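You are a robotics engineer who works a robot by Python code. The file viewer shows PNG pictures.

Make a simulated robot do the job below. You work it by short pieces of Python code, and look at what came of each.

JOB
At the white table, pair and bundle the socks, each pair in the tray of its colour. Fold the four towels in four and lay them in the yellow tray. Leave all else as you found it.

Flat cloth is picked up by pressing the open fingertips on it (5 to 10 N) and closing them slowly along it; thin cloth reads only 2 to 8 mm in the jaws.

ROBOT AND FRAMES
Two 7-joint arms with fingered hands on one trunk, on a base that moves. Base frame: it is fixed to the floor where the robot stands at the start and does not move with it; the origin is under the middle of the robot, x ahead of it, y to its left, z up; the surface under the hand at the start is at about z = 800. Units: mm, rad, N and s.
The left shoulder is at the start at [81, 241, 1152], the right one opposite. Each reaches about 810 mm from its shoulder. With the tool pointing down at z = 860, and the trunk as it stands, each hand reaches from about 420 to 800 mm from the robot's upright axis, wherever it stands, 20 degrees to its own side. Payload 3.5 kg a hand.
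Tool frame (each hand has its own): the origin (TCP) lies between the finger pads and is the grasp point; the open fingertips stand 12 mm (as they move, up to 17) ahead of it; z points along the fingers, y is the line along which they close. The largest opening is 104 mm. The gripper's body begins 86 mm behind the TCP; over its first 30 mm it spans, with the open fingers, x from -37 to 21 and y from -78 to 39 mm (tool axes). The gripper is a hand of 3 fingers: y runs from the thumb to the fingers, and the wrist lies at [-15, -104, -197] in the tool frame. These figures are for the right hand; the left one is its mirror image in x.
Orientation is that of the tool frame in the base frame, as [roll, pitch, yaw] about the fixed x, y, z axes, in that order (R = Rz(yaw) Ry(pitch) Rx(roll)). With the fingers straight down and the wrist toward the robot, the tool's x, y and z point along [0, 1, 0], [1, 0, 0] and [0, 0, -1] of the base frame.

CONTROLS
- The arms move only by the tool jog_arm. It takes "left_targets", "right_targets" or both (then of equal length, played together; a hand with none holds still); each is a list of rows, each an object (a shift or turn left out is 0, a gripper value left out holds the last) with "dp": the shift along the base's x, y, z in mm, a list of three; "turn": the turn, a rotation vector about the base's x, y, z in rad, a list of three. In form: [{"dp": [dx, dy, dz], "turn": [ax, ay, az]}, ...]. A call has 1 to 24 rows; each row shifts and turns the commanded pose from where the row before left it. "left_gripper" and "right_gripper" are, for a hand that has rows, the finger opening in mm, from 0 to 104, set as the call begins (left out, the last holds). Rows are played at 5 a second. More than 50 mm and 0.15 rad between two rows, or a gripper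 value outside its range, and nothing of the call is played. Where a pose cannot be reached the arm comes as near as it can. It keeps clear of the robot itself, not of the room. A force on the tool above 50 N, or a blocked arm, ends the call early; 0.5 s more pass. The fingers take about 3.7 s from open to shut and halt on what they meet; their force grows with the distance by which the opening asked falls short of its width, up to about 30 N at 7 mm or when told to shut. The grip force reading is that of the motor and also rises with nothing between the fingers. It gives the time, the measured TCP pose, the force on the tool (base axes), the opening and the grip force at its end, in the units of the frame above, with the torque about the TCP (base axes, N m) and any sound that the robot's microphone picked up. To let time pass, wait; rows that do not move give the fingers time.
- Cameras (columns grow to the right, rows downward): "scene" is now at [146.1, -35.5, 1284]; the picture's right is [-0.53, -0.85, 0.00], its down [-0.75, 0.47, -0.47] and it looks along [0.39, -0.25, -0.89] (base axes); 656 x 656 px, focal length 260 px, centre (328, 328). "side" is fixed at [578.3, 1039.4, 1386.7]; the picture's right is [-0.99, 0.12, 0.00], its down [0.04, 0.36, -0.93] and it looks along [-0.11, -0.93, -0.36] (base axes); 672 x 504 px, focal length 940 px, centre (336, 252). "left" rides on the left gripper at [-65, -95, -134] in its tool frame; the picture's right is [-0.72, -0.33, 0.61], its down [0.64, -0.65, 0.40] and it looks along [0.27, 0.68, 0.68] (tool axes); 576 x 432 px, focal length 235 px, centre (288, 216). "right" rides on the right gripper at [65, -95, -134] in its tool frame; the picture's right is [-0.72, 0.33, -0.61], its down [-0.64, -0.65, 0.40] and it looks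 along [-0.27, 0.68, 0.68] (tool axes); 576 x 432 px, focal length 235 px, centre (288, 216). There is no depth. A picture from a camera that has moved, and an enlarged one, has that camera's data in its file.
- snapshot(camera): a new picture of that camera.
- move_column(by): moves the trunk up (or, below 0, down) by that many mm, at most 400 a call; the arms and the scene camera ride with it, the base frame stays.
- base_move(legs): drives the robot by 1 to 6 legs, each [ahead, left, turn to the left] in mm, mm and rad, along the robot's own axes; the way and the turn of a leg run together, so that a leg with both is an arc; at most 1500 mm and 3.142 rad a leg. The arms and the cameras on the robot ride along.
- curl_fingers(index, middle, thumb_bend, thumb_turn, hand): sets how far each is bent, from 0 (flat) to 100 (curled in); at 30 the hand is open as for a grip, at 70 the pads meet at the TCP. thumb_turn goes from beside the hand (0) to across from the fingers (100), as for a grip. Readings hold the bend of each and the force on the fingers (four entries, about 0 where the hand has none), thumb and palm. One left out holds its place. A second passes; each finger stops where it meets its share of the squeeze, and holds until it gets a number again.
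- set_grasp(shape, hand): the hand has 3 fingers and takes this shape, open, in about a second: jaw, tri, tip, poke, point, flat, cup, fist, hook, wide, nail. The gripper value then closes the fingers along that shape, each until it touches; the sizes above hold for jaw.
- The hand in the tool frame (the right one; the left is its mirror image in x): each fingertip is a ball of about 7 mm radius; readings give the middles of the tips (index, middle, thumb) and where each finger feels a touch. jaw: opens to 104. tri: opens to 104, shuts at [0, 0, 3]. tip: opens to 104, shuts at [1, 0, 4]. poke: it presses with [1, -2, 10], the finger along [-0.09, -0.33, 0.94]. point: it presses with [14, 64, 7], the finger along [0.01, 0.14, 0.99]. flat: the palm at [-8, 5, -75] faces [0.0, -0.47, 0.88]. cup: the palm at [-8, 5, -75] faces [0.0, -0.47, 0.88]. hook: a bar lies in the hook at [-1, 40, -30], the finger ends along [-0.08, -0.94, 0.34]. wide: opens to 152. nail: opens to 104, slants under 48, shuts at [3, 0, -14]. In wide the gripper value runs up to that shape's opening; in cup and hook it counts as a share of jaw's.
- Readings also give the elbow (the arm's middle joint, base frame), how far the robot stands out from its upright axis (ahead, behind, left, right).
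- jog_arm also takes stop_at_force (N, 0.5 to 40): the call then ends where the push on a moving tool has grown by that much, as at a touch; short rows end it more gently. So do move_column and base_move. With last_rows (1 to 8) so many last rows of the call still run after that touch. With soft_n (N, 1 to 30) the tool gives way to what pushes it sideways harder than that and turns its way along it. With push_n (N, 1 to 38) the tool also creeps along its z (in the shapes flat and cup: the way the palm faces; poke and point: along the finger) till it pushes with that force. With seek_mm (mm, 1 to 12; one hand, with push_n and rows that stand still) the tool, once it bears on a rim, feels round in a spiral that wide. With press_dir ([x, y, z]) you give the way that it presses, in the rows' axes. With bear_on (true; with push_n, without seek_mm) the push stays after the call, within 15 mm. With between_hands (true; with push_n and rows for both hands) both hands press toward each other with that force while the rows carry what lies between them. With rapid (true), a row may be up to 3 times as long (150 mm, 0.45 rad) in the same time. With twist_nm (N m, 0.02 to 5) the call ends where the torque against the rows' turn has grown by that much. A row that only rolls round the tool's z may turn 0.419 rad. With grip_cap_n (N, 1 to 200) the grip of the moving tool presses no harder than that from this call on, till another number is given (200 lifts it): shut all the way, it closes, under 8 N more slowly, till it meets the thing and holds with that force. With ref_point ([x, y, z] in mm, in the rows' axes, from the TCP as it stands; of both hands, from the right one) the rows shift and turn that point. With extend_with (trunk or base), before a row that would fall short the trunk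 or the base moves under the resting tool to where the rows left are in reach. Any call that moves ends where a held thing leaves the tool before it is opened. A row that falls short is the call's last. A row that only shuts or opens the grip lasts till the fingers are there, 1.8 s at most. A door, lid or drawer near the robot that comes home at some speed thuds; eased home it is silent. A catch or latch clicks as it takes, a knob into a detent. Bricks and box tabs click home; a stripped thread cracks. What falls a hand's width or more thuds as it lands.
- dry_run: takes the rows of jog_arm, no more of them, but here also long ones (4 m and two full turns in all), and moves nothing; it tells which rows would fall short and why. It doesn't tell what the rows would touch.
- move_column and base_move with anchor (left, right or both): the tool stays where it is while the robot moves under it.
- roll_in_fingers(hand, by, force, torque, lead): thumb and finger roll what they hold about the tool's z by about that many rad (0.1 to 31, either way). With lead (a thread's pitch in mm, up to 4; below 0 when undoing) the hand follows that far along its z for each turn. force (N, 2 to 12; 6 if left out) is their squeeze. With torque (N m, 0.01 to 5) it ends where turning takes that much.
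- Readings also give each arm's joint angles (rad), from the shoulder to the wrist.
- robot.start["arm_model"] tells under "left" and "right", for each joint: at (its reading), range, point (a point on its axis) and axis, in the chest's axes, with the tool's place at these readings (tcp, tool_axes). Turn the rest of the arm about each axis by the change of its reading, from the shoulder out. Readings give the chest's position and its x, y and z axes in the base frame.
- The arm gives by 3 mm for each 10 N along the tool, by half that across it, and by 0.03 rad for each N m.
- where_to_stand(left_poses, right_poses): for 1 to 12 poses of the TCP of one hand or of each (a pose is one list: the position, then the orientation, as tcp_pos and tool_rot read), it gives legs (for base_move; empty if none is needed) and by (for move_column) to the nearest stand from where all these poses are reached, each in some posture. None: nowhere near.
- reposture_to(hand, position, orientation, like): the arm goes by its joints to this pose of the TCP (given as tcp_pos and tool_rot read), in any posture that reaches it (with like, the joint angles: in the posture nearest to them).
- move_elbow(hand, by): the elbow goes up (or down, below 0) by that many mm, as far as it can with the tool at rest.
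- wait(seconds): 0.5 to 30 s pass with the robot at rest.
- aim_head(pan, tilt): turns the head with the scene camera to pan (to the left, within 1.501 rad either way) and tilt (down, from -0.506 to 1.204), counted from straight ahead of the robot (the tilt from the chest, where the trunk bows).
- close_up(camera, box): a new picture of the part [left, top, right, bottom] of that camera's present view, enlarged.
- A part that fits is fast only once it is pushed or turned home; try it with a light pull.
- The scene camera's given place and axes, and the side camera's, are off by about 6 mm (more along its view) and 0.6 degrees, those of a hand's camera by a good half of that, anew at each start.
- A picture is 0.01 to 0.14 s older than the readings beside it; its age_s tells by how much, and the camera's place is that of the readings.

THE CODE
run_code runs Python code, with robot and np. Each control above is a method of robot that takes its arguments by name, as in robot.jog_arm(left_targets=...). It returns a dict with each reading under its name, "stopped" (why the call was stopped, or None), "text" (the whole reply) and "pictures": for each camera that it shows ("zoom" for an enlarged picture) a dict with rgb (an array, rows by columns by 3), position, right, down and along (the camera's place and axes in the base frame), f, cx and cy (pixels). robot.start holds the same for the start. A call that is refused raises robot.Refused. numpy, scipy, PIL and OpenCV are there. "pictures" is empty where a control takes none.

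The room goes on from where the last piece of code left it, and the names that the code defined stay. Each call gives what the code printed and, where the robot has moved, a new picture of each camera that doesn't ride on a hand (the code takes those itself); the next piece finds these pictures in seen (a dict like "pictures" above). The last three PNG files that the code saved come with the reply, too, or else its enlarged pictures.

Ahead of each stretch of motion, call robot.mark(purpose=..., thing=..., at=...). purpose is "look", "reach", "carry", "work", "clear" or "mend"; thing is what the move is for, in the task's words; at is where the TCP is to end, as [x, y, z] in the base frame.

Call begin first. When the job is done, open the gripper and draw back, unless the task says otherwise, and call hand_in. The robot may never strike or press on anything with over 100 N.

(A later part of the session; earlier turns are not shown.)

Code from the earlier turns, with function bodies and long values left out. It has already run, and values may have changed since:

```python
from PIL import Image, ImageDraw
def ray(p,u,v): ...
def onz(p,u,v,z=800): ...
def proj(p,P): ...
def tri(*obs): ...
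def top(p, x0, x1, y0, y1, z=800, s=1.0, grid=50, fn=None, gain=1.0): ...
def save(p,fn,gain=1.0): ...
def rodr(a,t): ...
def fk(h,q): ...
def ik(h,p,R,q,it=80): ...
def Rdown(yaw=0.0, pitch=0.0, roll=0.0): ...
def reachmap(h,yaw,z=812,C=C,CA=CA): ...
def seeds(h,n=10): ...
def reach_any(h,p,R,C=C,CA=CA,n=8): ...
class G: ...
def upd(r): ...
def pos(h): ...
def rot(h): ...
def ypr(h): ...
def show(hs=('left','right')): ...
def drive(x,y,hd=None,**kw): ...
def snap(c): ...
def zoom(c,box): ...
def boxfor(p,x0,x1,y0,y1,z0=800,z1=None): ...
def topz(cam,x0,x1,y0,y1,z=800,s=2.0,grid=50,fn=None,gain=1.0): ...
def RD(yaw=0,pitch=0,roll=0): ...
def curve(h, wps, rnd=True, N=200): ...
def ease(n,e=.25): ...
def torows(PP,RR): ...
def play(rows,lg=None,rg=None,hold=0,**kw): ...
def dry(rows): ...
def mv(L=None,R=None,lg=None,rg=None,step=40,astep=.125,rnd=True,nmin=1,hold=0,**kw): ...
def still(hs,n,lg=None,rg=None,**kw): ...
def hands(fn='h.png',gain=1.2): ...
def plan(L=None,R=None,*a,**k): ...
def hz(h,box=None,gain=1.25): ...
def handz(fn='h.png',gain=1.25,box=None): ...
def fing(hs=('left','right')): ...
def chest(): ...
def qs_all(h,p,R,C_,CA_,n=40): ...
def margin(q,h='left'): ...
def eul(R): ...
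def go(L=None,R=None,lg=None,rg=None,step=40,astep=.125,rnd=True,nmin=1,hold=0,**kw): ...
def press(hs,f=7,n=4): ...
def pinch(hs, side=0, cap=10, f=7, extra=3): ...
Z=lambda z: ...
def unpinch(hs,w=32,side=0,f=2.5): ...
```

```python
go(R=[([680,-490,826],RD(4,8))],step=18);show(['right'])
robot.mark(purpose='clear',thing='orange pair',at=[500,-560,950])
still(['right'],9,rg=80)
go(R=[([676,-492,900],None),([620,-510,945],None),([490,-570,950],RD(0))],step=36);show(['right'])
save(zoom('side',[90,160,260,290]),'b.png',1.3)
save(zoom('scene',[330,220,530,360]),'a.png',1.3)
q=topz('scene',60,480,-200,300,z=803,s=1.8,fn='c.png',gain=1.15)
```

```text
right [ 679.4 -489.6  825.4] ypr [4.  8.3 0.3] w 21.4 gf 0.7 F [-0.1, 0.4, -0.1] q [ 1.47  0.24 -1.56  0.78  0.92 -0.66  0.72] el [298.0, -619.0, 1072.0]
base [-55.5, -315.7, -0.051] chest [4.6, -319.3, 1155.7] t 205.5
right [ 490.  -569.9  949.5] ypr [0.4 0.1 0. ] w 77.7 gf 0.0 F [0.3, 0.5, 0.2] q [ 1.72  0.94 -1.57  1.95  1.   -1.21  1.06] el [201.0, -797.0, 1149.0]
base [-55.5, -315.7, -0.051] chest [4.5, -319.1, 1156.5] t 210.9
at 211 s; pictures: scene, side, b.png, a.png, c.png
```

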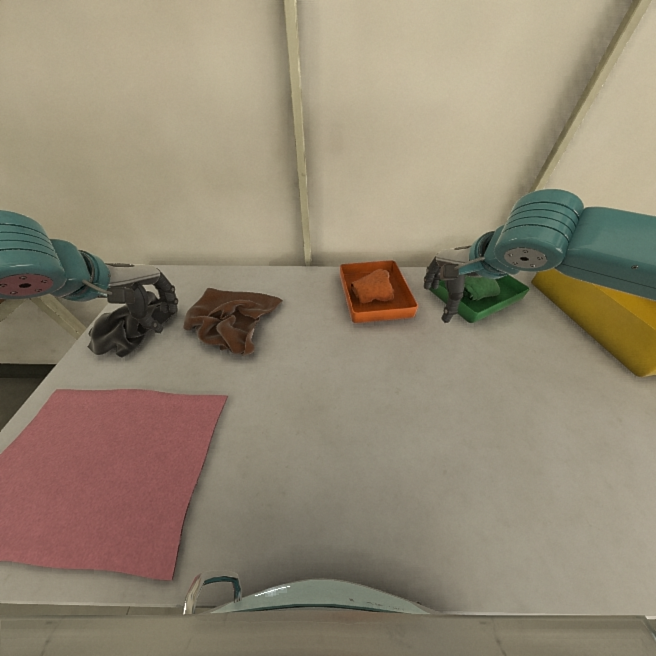

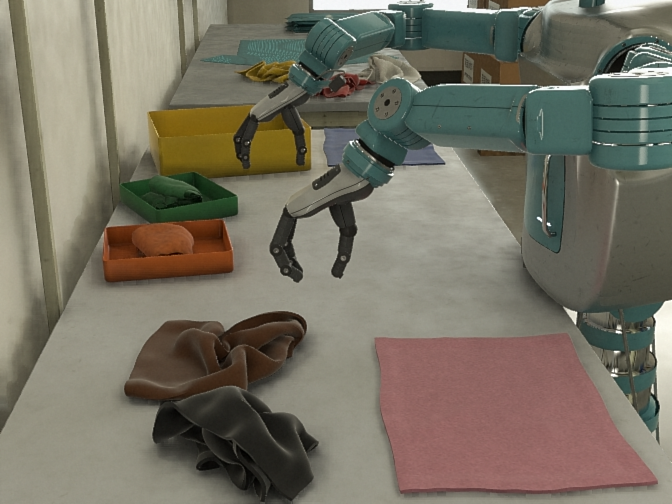

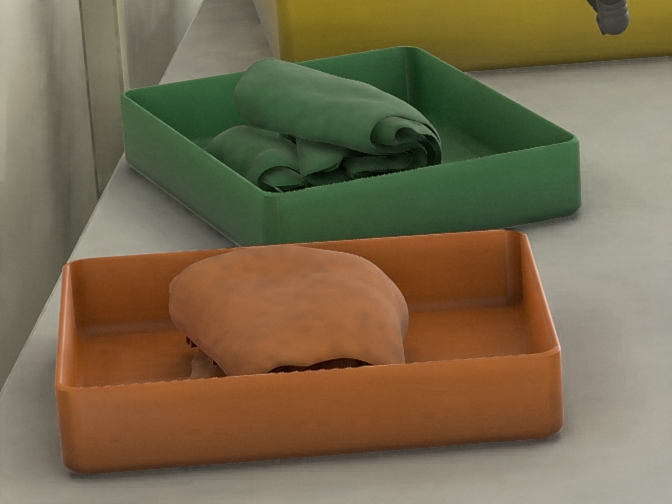

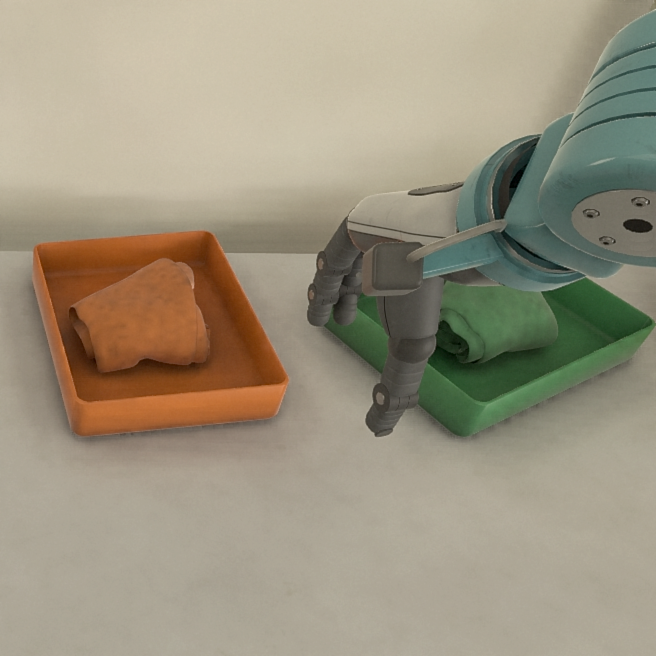

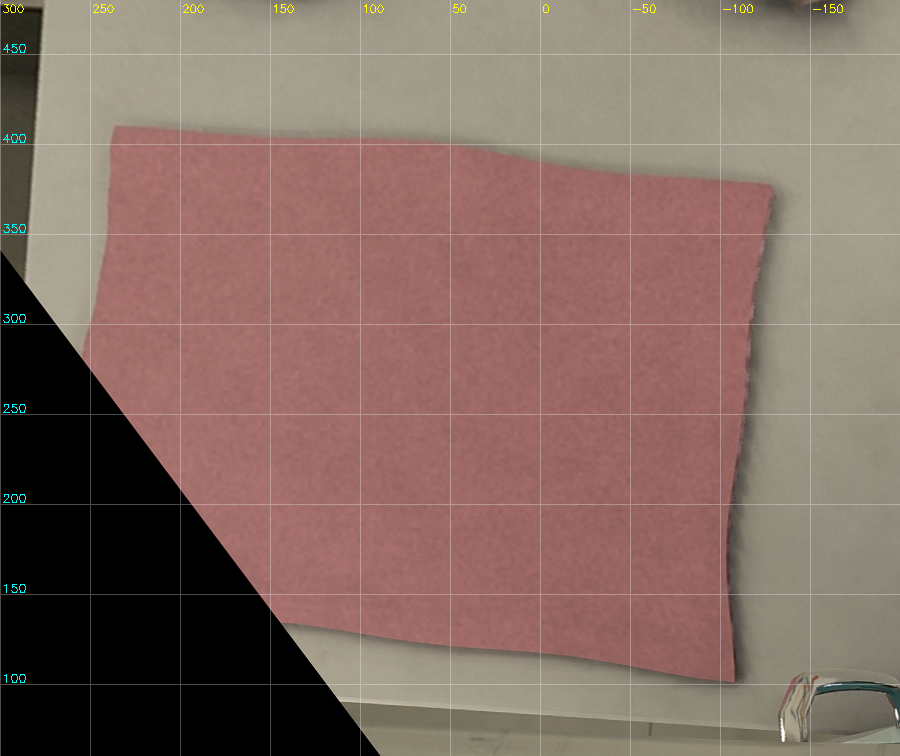

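```python
robot.mark(purpose='reach',thing='pink towel (far corners)',at=[385,215,830])
drive(-290,108,-0.087);show()
q=topz('scene',60,480,-200,320,z=803,s=1.8,fn='a.png',gain=1.15)
save(zoom('side',[520,400,672,504]),'b.png',1.2)
```

```text
left [250.1 354.7 949.2] ypr [-6.9 -0.1 -0.1] w 34.5 gf 0.1 F [0.3, 0.1, 0.2] q [ 2.03  1.2  -1.93  2.12 -2.08  1.06 -2.1 ] el [-28.0, 596.0, 1180.9]
right [ 250.3 -170.1  949.9] ypr [-1.9  0.1  0. ] w 77.7 gf 0.1 F [0.1, 0.5, 0.2] q [ 1.72  0.94 -1.57  1.94  1.   -1.21  1.06] el [-47.0, -385.0, 1149.0]
base [-284.0, 104.8, -0.086] chest [-225.1, 99.8, 1156.6] t 214.0
at 214 s; pictures: scene, side, a.png, b.png
```

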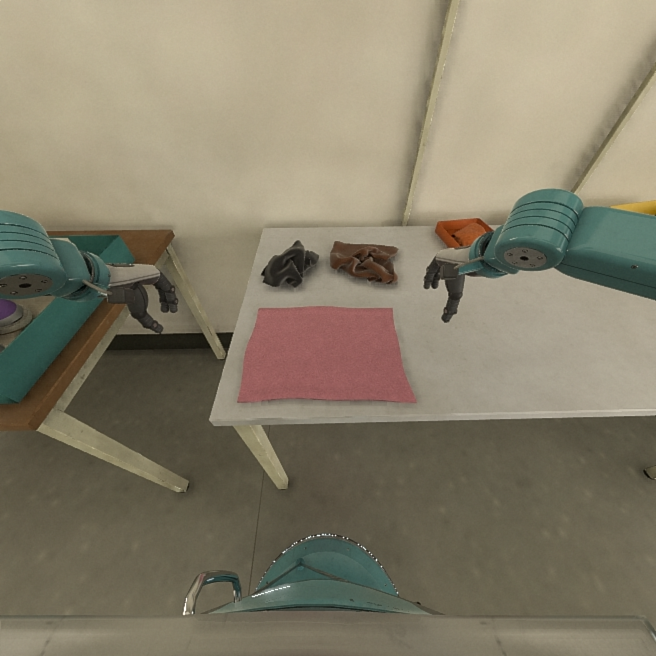

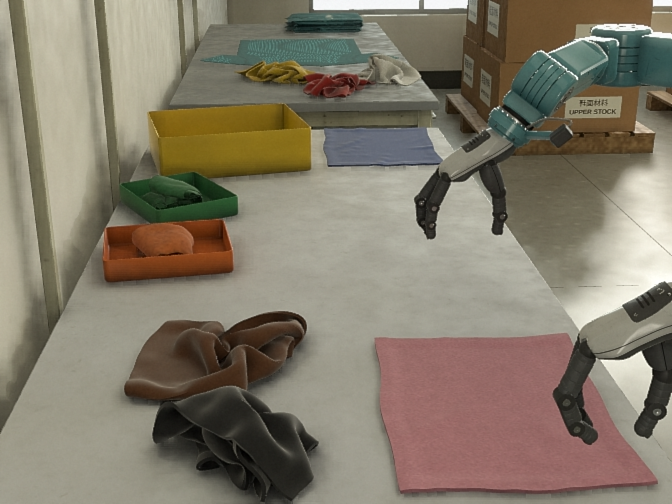

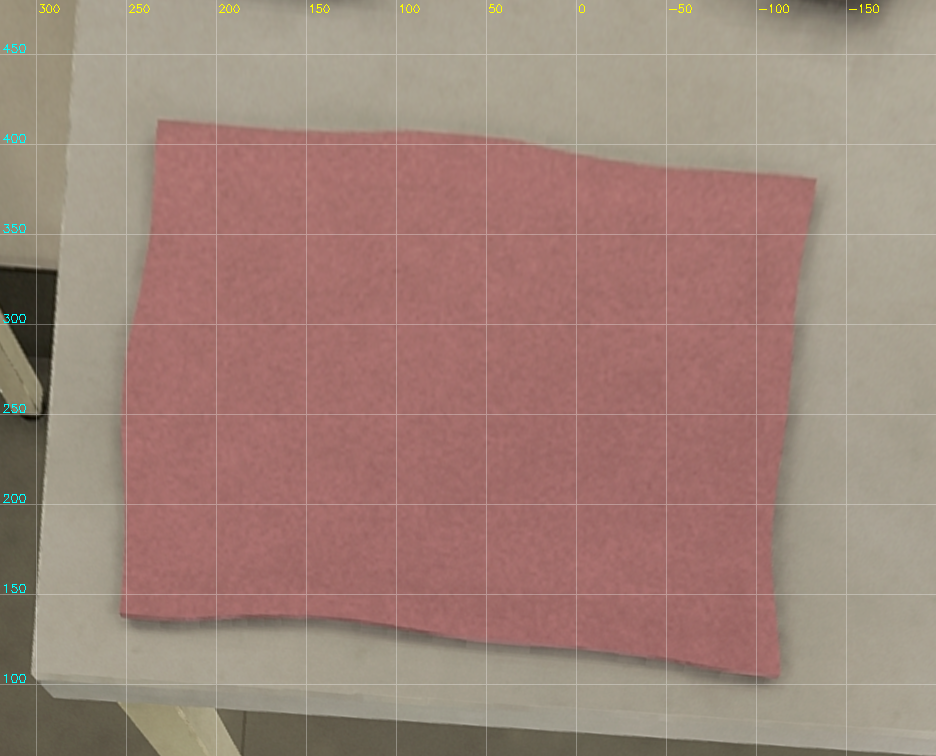

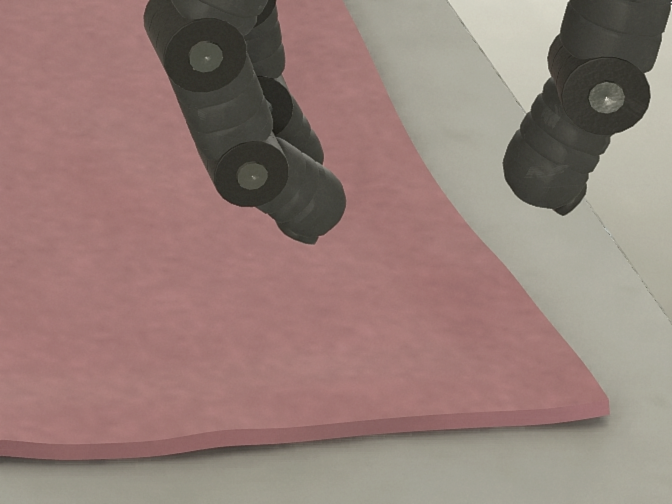

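```python
for pit in (20,35,45):
    rows=plan(L=[([385,225,870],RD(-5)),([393,209,813],RD(-5)),([380,210,880],None),([280,220,930],None),([170,229,870],None),([160,230,825],RD(-5,pit))],
          R=[([355,-120,870],RD(-5)),([364,-113,813],RD(-5)),([350,-112,880],None),([250,-102,930],None),([140,-93,870],None),([130,-92,825],RD(-5,pit))],rnd=False)
    print(pit,dry(rows)[:500])
```

```text
20 left hand would fall short: row 18, 19, 20 (row 18: joint 3, 5 at its end (1 is at the shoulder); short by 23.0 mm and 0.035 rad; another posture of the arm reaches the last pose; with extend_with the robot looks for a place from which the rows are in reach)
left fingertips at the last pose, as now bent (base frame): [[183.0, 222.0, 830.0], [184.0, 239.0, 830.0], [138.0, 232.0, 814.0]]
right fingertips at the last pose, as now bent (base frame): [[176.0, -90.0, 837.0], [175.0, -107.0, 837.0], [8
35 left hand would fall short: row 16, 17, 18, 19, 20 (row 16: joint 3, 5 at its end (1 is at the shoulder); short by 36.0 mm and 0.07 rad; another posture of the arm reaches the last pose; with extend_with the robot looks for a place from which the rows are in reach)
left fingertips at the last pose, as now bent (base frame): [[181.0, 222.0, 836.0], [182.0, 239.0, 836.0], [141.0, 232.0, 808.0]]
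right fingertips at the last pose, as now bent (base frame): [[171.0, -90.0, 848.0], [170.0, -107.0, 848
45 left hand would fall short: row 15, 16, 17, 18, 19, 20 (row 15: joint 3, 5 at its end (1 is at the shoulder); short by 36.0 mm and 0.087 rad; another posture of the arm reaches the last pose; with extend_with the robot looks for a place from which the rows are in reach)
left fingertips at the last pose, as now bent (base frame): [[179.0, 222.0, 839.0], [180.0, 239.0, 840.0], [145.0, 231.0, 805.0]]
right fingertips at the last pose, as now bent (base frame): [[167.0, -89.0, 855.0], [165.0, -106.0
at 214 s; pictures: scene, side
```

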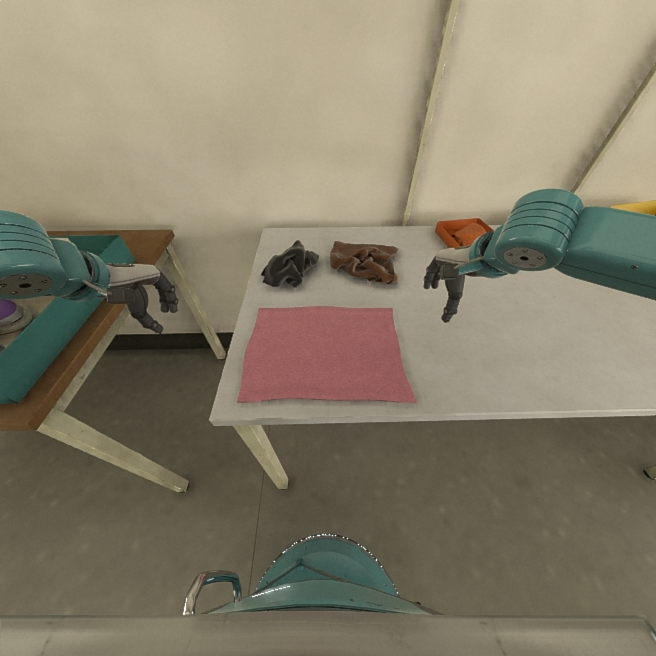

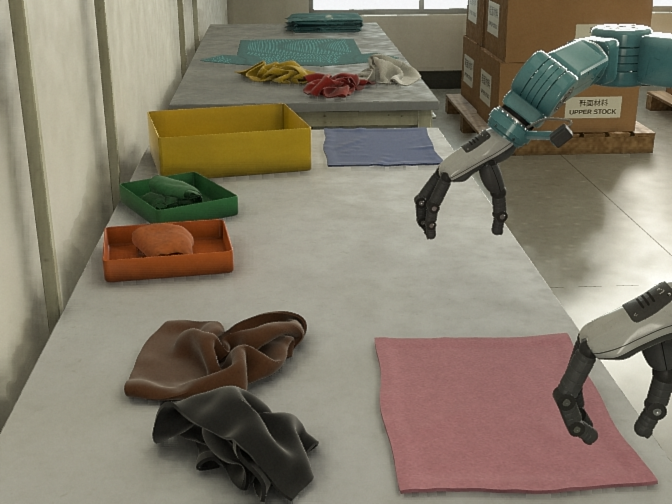

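```python
upd(robot.reposture_to(hand='left',position=[350,240,940],orientation=eul(RD(-5)),like=[1.6,0.6,-1.5,1.6,0.9,-1.1,1.0]))
go(L=[([385,215,880],None),([393,209,832],RD(-5,-2))],R=[([345,-125,890],None),([364,-113,832],RD(-5,-2))],lg=36,rg=36,step=30,nmin=7);show()
a=top(snap('left'),330,470,140,280,z=803,s=4,grid=10,gain=1.2);b=top(snap('right'),300,440,-180,-40,z=803,s=4,grid=10,gain=1.3)
Image.fromarray(np.hstack([a,b])).save('a.png')
```

```text
left [392.9 209.7 832.4] ypr [-4.9 -1.9  0.1] w 35.6 gf 0.0 F [0.5, 0.5, 0.6] q [ 1.46  0.47 -1.49  1.24  0.86 -1.03  0.94] el [97.0, 424.0, 1076.0]
right [ 363.6 -113.   831.4] ypr [-5.  -1.9  0.1] w 35.2 gf 0.0 F [0.0, 0.7, 0.1] q [ 1.52  0.46 -1.62  1.23  0.92 -0.98  0.99] el [38.0, -273.0, 1091.0]
base [-284.1, 105.2, -0.086] chest [-225.1, 99.8, 1156.4] t 220.3
at 220 s; pictures: scene, side, a.png
```

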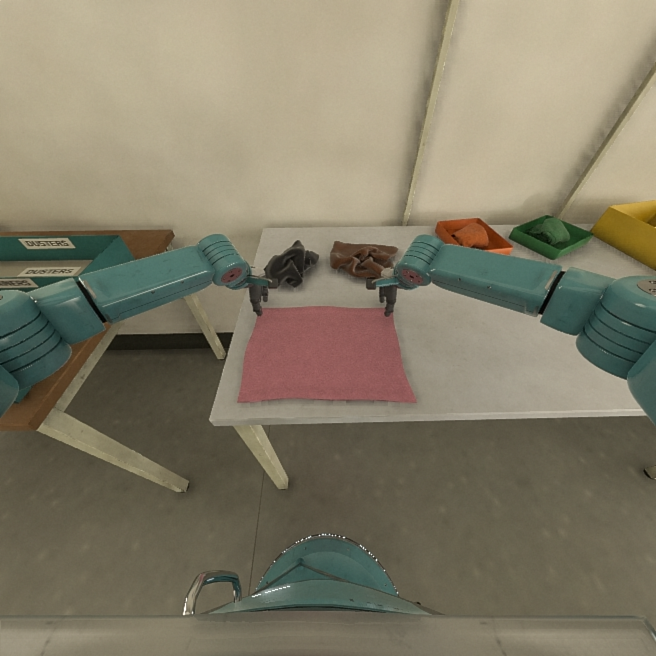

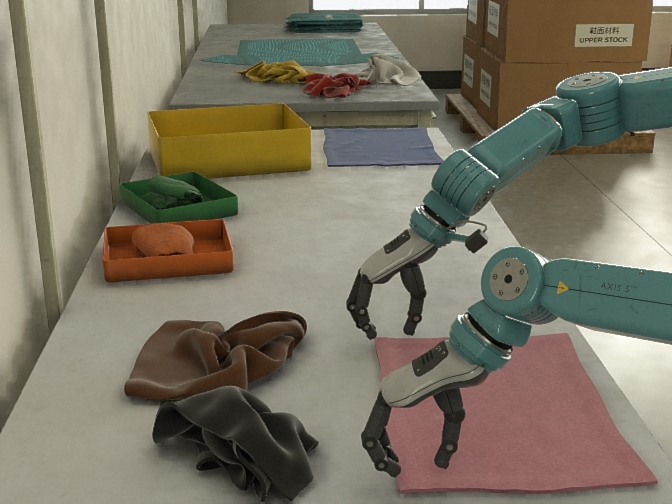

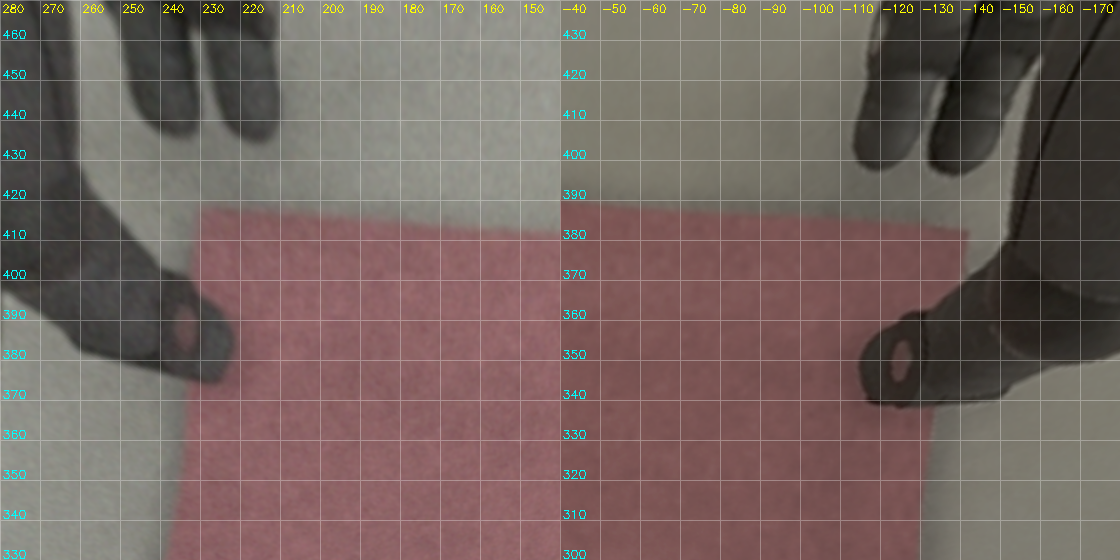

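```python
go(L=[400,209,817],R=[368,-118,817],step=12)
press(['left','right']);show();fing()
pinch(['left','right'],side=-1,cap=8);show();fing()
handz()
save(zoom('side',[340,400,480,504]),'b.png',1.2)
```

```text
left [399.9 208.2 812.4] ypr [-5.  -2.   0.1] w 36.1 gf 0.0 F [0.6, 0.7, 6.8] q [ 1.42  0.43 -1.49  1.14  0.85 -0.98  0.91] el [97.0, 411.0, 1066.0]
right [ 368.2 -117.6  813.5] ypr [-5.  -1.8  0.2] w 35.2 gf 0.1 F [-0.7, 0.2, 6.9] q [ 1.49  0.43 -1.61  1.16  0.91 -0.93  0.96] el [39.0, -267.0, 1081.0]
base [-284.2, 105.2, -0.086] chest [-226.2, 100.0, 1156.7] t 222.4
left gap 50.8 [[-5.7, 24.7, 3.9], [10.5, 25.2, 3.1], [-0.4, -25.8, 2.2]] bend [56.0, 57.0, 56.0, 100.0] ff [0.1, 0.0, 0.0, 0.1, 0.1, 0.1] gf 0.0 w 36.1
right gap 51.1 [[5.1, 25.2, 4.3], [-10.8, 24.4, 4.2], [-0.9, -26.3, 2.9]] bend [56.0, 56.0, 56.0, 100.0] ff [0.7, 0.0, 0.1, 0.0, 0.1, 0.0] gf 0.1 w 35.2
left [383.3 209.5 813.3] ypr [-5.  -1.9 -0.1] w 0.0 gf 7.5 F [0.0, -0.5, 6.8] q [ 1.41  0.48 -1.49  1.26  0.81 -1.01  0.97] el [92.0, 426.0, 1064.0]
right [ 353.  -115.8  814.1] ypr [-5.  -1.8  0.2] w 0.0 gf 7.4 F [-0.5, 0.2, 7.4] q [ 1.48  0.48 -1.62  1.26  0.87 -0.96  1.03] el [32.0, -279.0, 1080.0]
base [-284.2, 105.2, -0.086] chest [-226.4, 99.9, 1156.6] t 224.7
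left gap 14.5 [[-7.0, 5.2, 4.5], [11.1, 2.6, 4.4], [-0.4, -10.6, 3.6]] bend [69.0, 71.0, 69.0, 100.0] ff [0.1, 0.0, 0.0, 0.1, 0.0, 0.1] gf 7.5 w 0.0
right gap 15.4 [[7.3, 3.7, 4.7], [-12.1, 3.5, 3.4], [0.7, -11.8, 3.1]] bend [70.0, 71.0, 68.0, 100.0] ff [0.0, 0.1, 0.0, 0.0, 0.0, 0.1] gf 7.4 w 0.0
at 225 s; pictures: scene, side, h.png, b.png
```

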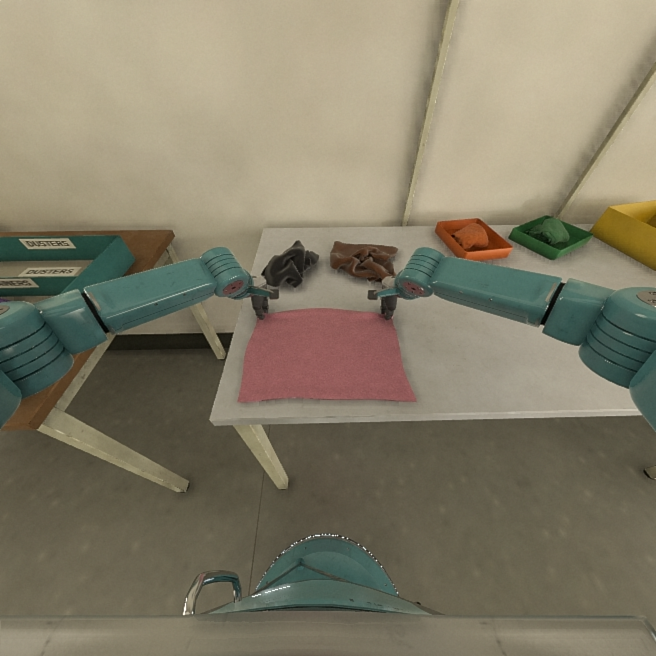

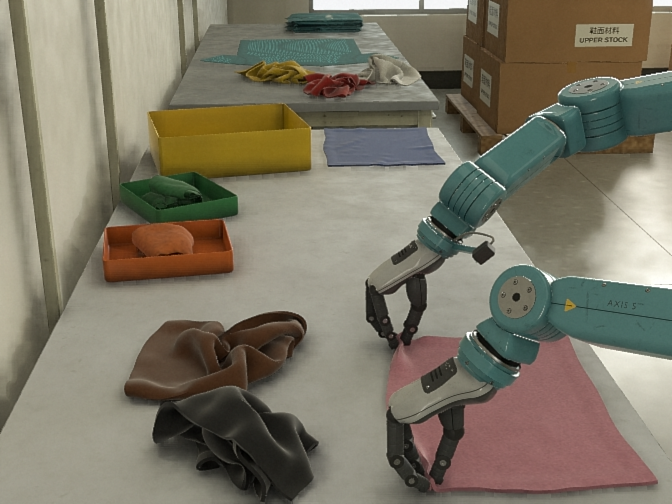

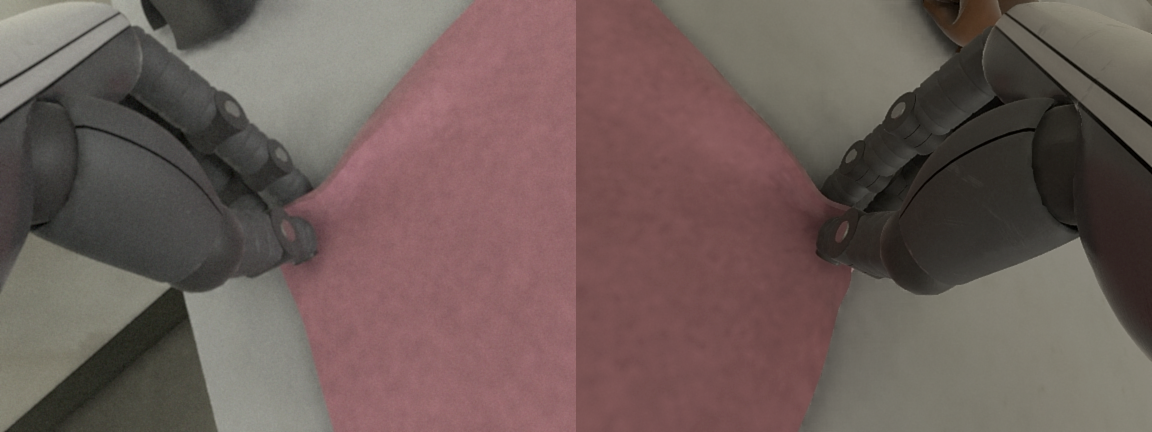

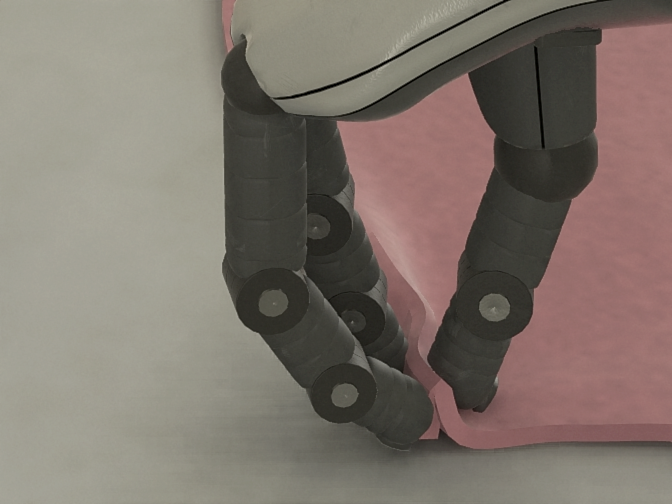

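```python
show();fing()
def arc(p0,p1,h,n=6):
    p0=np.array(p0,float);p1=np.array(p1,float);out=[]
    for t in np.linspace(0,np.pi,n+1)[1:]:
        s=(1-np.cos(t))/2; out.append(p0+(p1-p0)*s+np.array([0,0,h*np.sin(t)]))
    return out
def arcw(h_,p1,h,R):
    a=arc(pos(h_),p1,h); return [(p,None) for p in a[:-1]]+[(a[-1],R)]
robot.mark(purpose='work',thing='pink towel: first fold',at=[175,227,828])
go(L=arcw('left',[182,226,838],78,RD(-5,35)),R=arcw('right',[151,-98,838],78,RD(-5,35)),step=24)
show();fing()
q=topz('scene',60,400,-170,300,z=806,s=1.9,fn='a.png',gain=1.15)
save(zoom('side',[440,330,672,504]),'b.png',1.2)
hands()
```

```text
left [383.3 209.5 813.3] ypr [-5.  -1.9 -0.1] w 0.0 gf 7.5 F [0.0, -0.5, 6.8] q [ 1.41  0.48 -1.49  1.26  0.81 -1.01  0.97] el [92.0, 426.0, 1064.0]
right [ 353.  -115.8  814.1] ypr [-5.  -1.8  0.2] w 0.0 gf 7.4 F [-0.5, 0.2, 7.4] q [ 1.48  0.48 -1.62  1.26  0.87 -0.96  1.03] el [32.0, -279.0, 1080.0]
base [-284.2, 105.2, -0.086] chest [-226.4, 99.9, 1156.6] t 224.7
left gap 14.5 [[-7.0, 5.2, 4.5], [11.1, 2.6, 4.4], [-0.4, -10.6, 3.6]] bend [69.0, 71.0, 69.0, 100.0] ff [0.1, 0.0, 0.0, 0.1, 0.0, 0.1] gf 7.5 w 0.0
right gap 15.4 [[7.3, 3.7, 4.7], [-12.1, 3.5, 3.4], [0.7, -11.8, 3.1]] bend [70.0, 71.0, 68.0, 100.0] ff [0.0, 0.1, 0.0, 0.0, 0.0, 0.1] gf 7.4 w 0.0
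left [182.2 226.2 833.6] ypr [-5.  35.   0.1] w 0.0 gf 8.1 F [1.6, 0.4, -0.8] q [ 1.03  0.85 -1.77  2.31 -0.54 -1.54  1.74] el [-2.0, 529.0, 1005.0]
right [151.  -99.3 833.3] ypr [-5.  34.7 -0.2] w 0.0 gf 7.7 F [0.3, 1.2, -1.2] q [ 1.14  0.84 -1.89  2.32 -0.51 -1.57  1.81] el [-69.0, -363.0, 1020.0]
base [-284.1, 105.2, -0.086] chest [-224.9, 99.8, 1156.2] t 228.8
left gap 14.9 [[-5.3, 5.9, 4.4], [12.0, 4.0, 5.0], [0.3, -10.0, 4.1]] bend [68.0, 70.0, 70.0, 100.0] ff [0.0, 0.0, 0.0, 0.0, 0.0, 0.1] gf 8.1 w 0.0
right gap 14.3 [[7.1, 5.2, 5.2], [-12.1, 3.5, 3.4], [-0.3, -10.0, 2.4]] bend [68.0, 71.0, 69.0, 100.0] ff [0.0, 0.0, 0.1, 0.0, 0.1, 0.0] gf 7.7 w 0.0
at 229 s; pictures: scene, side, a.png, b.png, h.png
```

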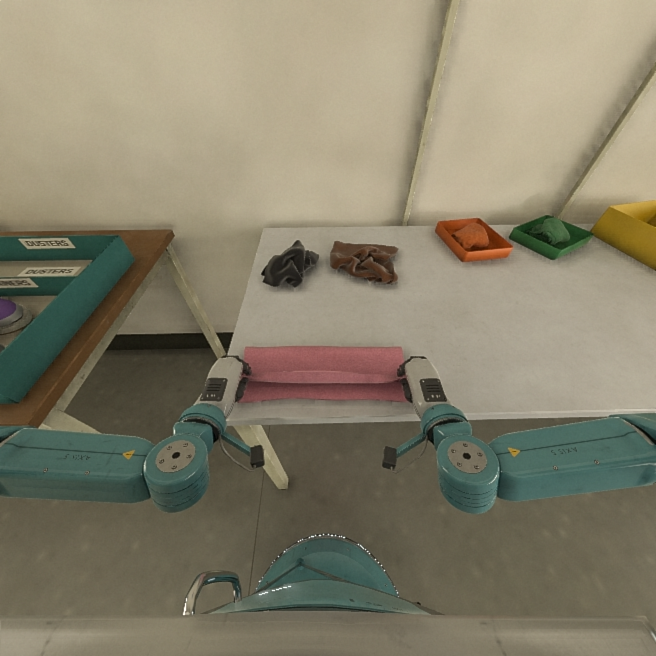

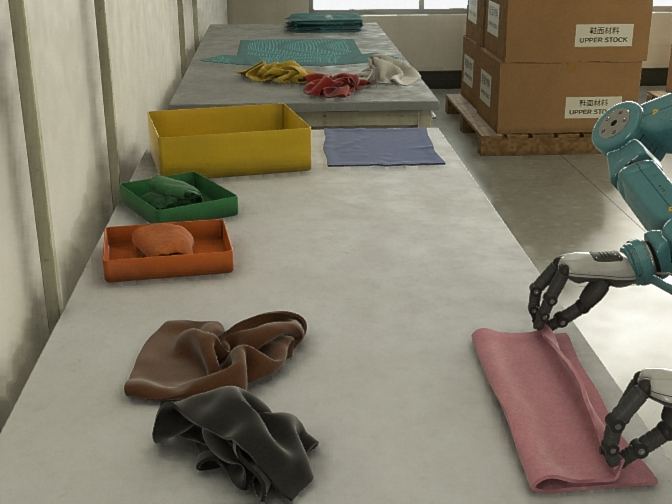

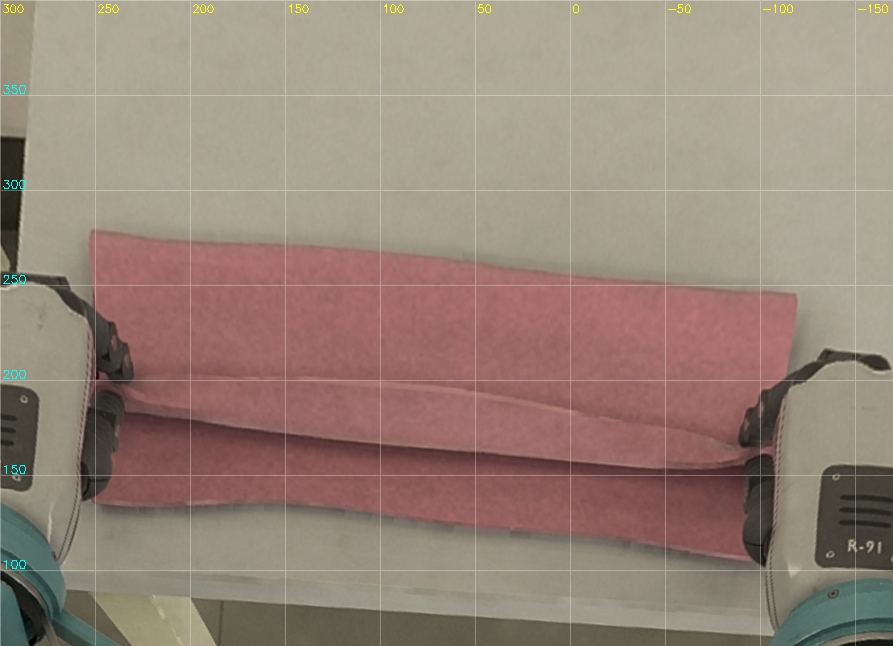

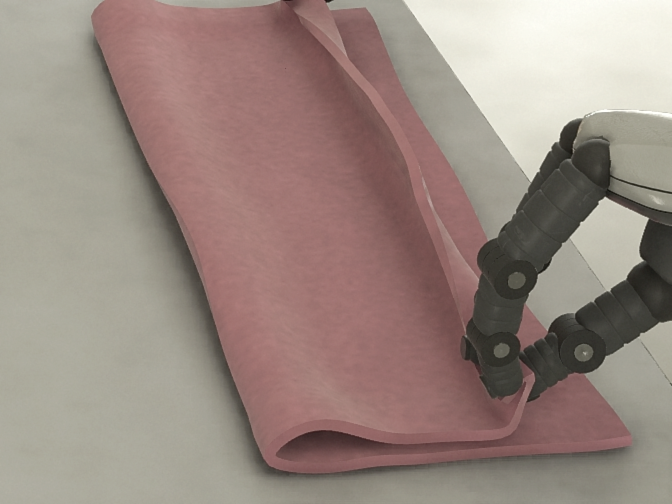

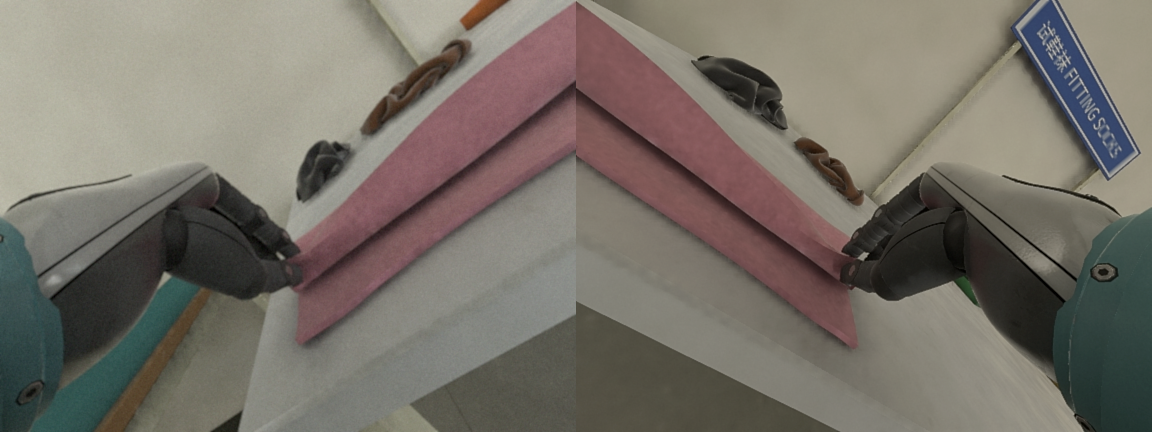

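```python
go(L=[173,227,831],R=[143,-98,831],step=8)
robot.mark(purpose='clear',thing='pink towel',at=[120,232,880])
still(['left','right'],4,lg=22,rg=22);show();fing()
q=topz('scene',60,400,-170,300,z=806,s=1.9,fn='a.png',gain=1.15)
save(zoom('side',[440,330,672,504]),'b.png',1.2)
```

```text
left [173.5 226.8 830.6] ypr [-5.  35.   0.1] w 24.2 gf 0.0 F [1.6, 0.3, -0.7] q [ 1.01  0.85 -1.78  2.33 -0.57 -1.56  1.74] el [-5.0, 530.0, 1001.0]
right [143.1 -98.5 831.7] ypr [-5.  34.7 -0.2] w 21.4 gf 0.1 F [0.9, 0.7, -1.5] q [ 1.12  0.84 -1.9   2.34 -0.54 -1.59  1.8 ] el [-72.0, -363.0, 1016.0]
base [-284.1, 105.2, -0.086] chest [-224.9, 99.8, 1156.1] t 231.9
left gap 38.0 [[-6.4, 18.1, 3.4], [11.0, 18.7, 3.7], [0.1, -19.6, 3.6]] bend [62.0, 61.0, 61.0, 100.0] ff [0.0, 0.1, 0.0, 0.0, 0.0, 0.0] gf 0.0 w 24.2
right gap 37.3 [[5.7, 17.2, 3.8], [-10.6, 18.4, 3.8], [0.7, -19.5, 3.9]] bend [62.0, 62.0, 62.0, 100.0] ff [0.0, 0.1, 0.1, 0.1, 0.0, 0.0] gf 0.1 w 21.4
at 232 s; pictures: scene, side, a.png, b.png
```

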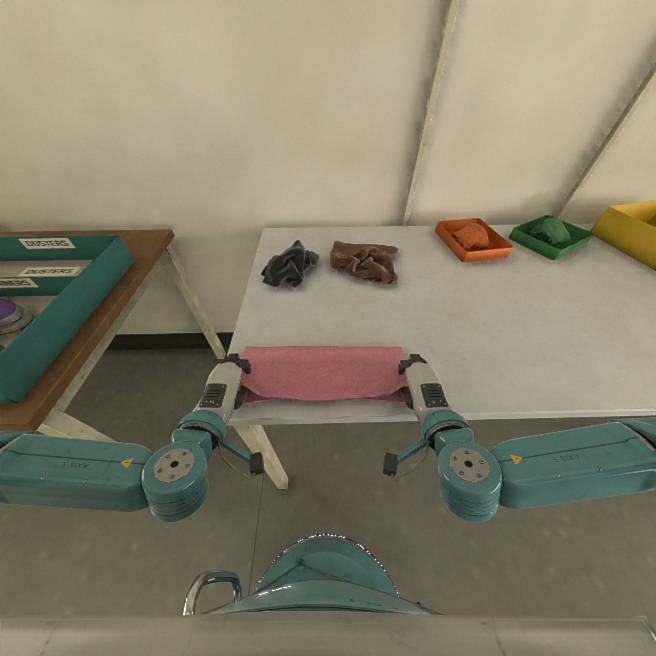

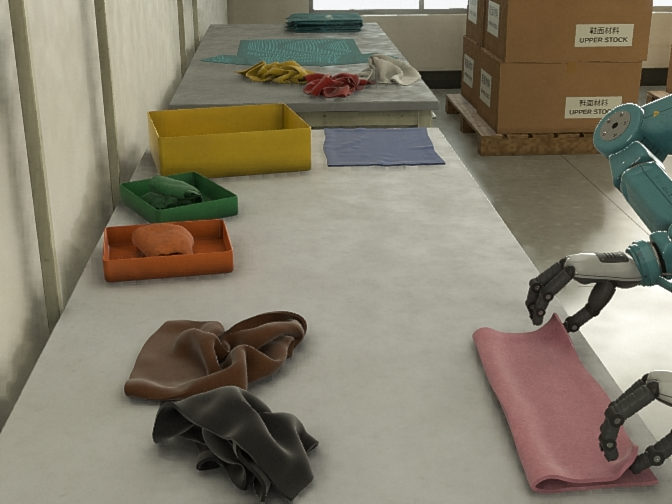

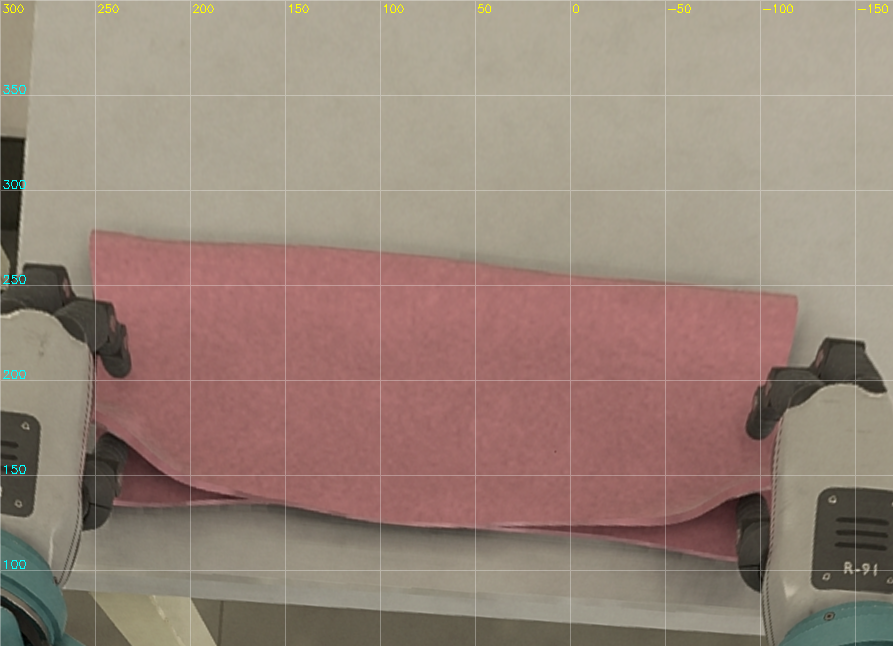

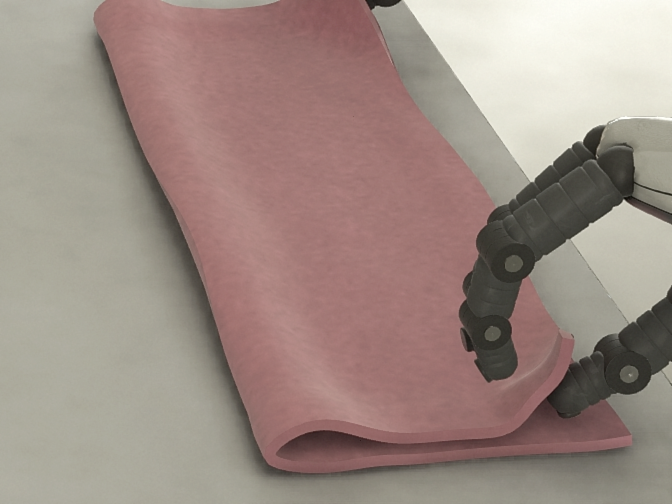

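```python
go(L=[([140,236,836],RD(-5,33)),([135,262,870],RD(-5,20)),([200,320,935],RD(-5,0))],R=[([110,-102,836],RD(-5,33)),([105,-125,870],RD(-5,20)),([170,-150,935],RD(10,0))],step=26)
show()
q=topz('scene',60,400,-170,300,z=808,s=1.9,fn='a.png',gain=1.15)
save(zoom('side',[440,310,672,504]),'b.png',1.2)
```

```text
Traceback (most recent call last):
  File "code52", line 2, in <module>
    go(L=[([140,236,836],RD(-5,33)),([135,262,870],RD(-5,20)),([200,320,935],RD(-5,0))],R=[([110,-102,836],RD(-5,33)),([105,-125,870],RD(-5,20)),([170,-150,935],RD(10,0))],step=26)
    ~~^^^^^^^^^^^^^^^^^^^^^^^^^^^^^^^^^^^^^^^^^^^^^^^^^^^^^^^^^^^^^^^^^^^^^^^^^^^^^^^^^^^^^^^^^^^^^^^^^^^^^^^^^^^^^^^^^^^^^^^^^^^^^^^^^^^^^^^^^^^^^^^^^^^^^^^^^^^^^^^^^^^^^^^^^^^^^^
  File "code18", line 5, in go
    if 'short' in t: raise Exception(t)
                     ^^^^^^^^^^^^^^^^^^
Exception: left hand would fall short: row 3, 4, 5, 6, 7, 8 (row 3: joint 4 at its end (1 is at the shoulder); short by 5.0 mm and 0.035 rad; another posture of the arm reaches the last pose; with extend_with the robot looks for a place from which the rows are in reach)
right hand would fall short: row 4, 5, 6 (row 4: joint 4 at its end (1 is at the shoulder); short by 20.0 mm and 0.122 rad; another posture of the arm reaches the last pose; with extend_with the robot looks for a place from which the rows are in reach)
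left fingertips at the last pose, as now bent (base frame): [[217.0, 313.0, 931.0], [220.0, 329.0, 931.0], [180.0, 322.0, 932.0]]
right fingertips at the last pose, as now bent (base frame): [[186.0, -140.0, 931.0], [189.0, -157.0, 931.0], [150.0, -153.0, 932.0]]
at 232 s; pictures: scene, side
```

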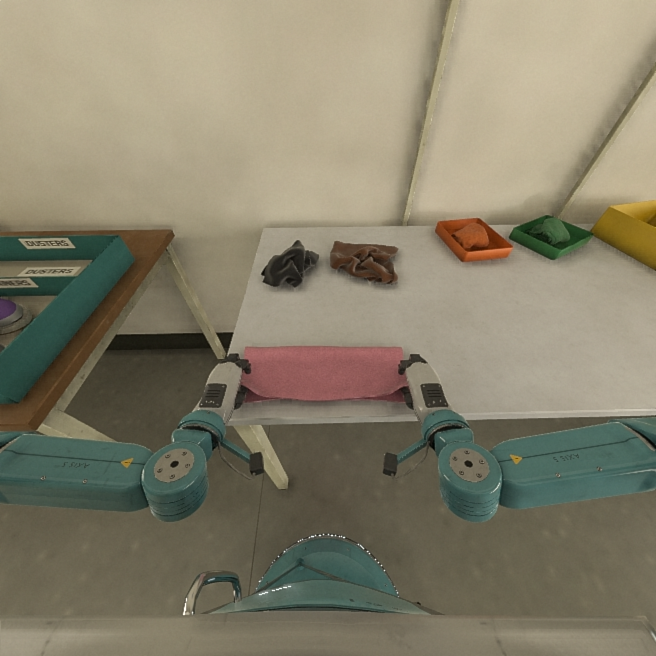

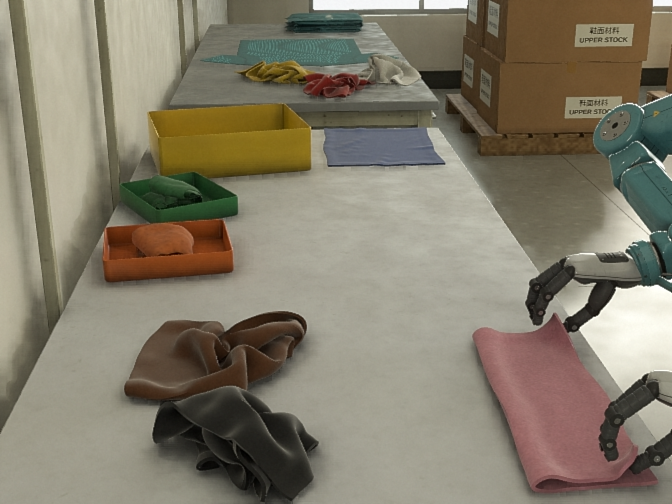

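```python
go(L=[([148,234,832],RD(-5,28)),([150,272,842],RD(-5,14)),([225,320,925],RD(-5,0))],R=[([117,-102,832],RD(-5,28)),([115,-140,842],RD(-3,14)),([185,-120,915],RD(30,0))],step=26)
show()
q=topz('scene',60,400,-170,300,z=808,s=1.9,fn='a.png',gain=1.15)
save(zoom('side',[440,310,672,504]),'b.png',1.2)
```

```text
left [224.5 320.3 925.3] ypr [-4.9 -0.2 -0.1] w 24.2 gf 0.1 F [-0.2, 0.0, 0.5] q [ 1.53  1.16 -1.44  2.23  0.88 -1.28  1.16] el [-16.0, 588.0, 1126.0]
right [ 185.1 -119.7  915.1] ypr [29.8 -0.  -0.1] w 21.4 gf 0.1 F [-0.5, 0.1, -0.1] q [ 1.78  1.03 -1.77  2.12  1.13 -0.87  0.64] el [-71.0, -401.0, 1155.0]
base [-284.1, 105.2, -0.086] chest [-225.1, 99.9, 1156.7] t 234.6
at 235 s; pictures: scene, side, a.png, b.png
```

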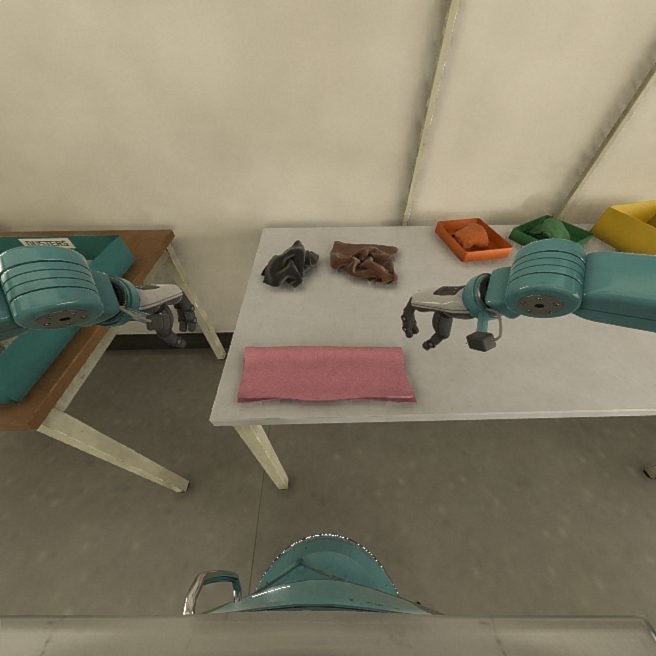

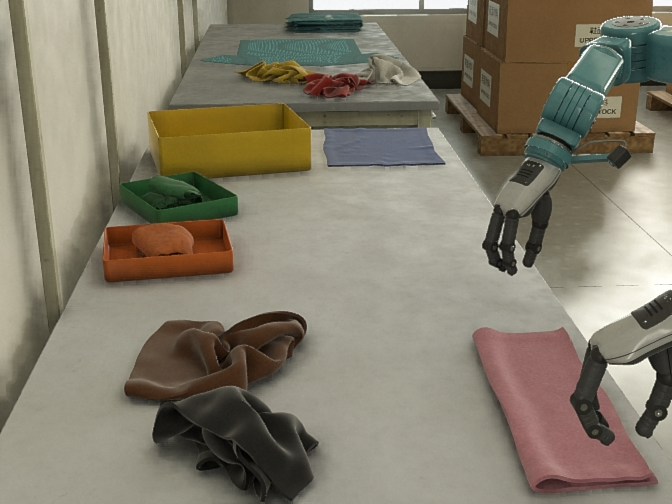

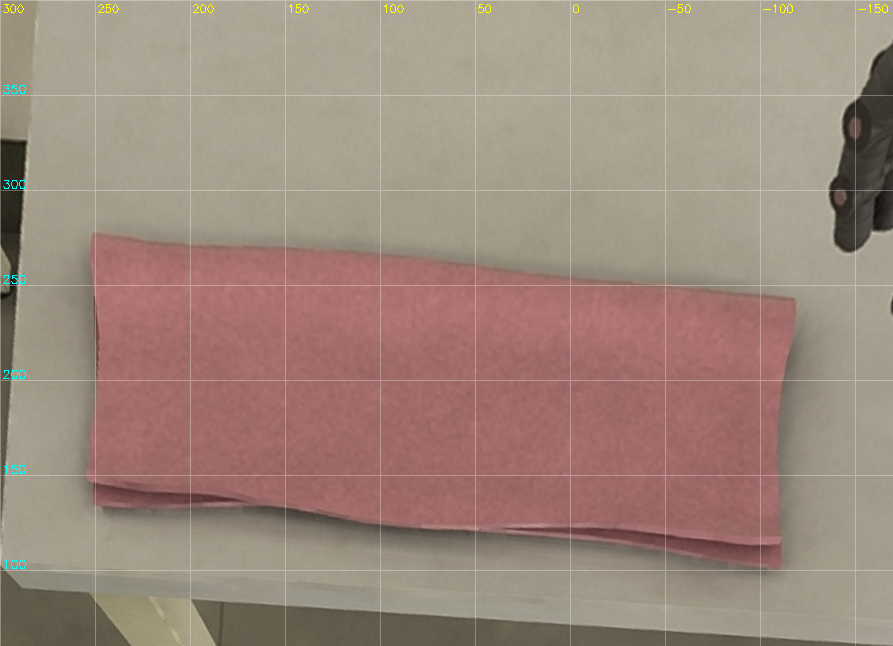

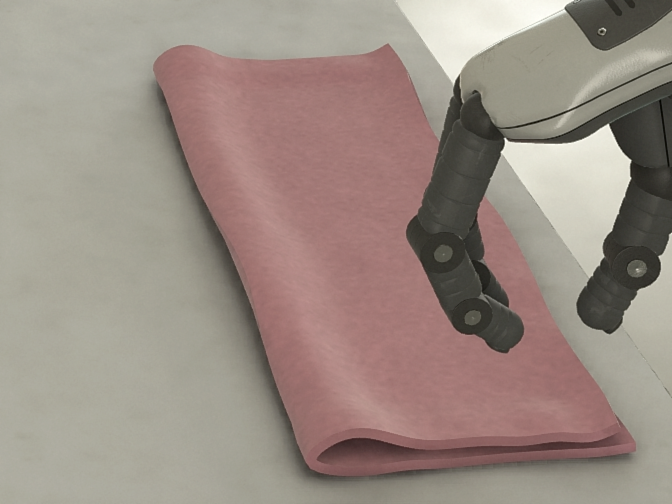

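```python
robot.mark(purpose='reach',thing='pink towel (middle of the strip)',at=[194,64,816])
go(R=[([192,30,895],None),([194,64,850],RD(85))],rg=52,step=30)
top(snap('right'),80,320,-150,300,z=808,s=1.9,fn='a.png',gain=1.3)
top(snap('left'),80,320,-150,300,z=808,s=1.9,fn='b.png',gain=1.2);show(['right'])
```

```text
right [193.5  64.6 849.3] ypr [85.1 -0.   0.2] w 50.4 gf 0.0 F [0.1, 0.4, 0.1] q [ 1.59  0.43 -1.7   1.57  1.78 -0.8  -0.58] el [45.0, -266.0, 1105.0]
base [-284.1, 105.2, -0.086] chest [-224.9, 99.8, 1156.0] t 237.0
at 237 s; pictures: scene, side, a.png, b.png
```

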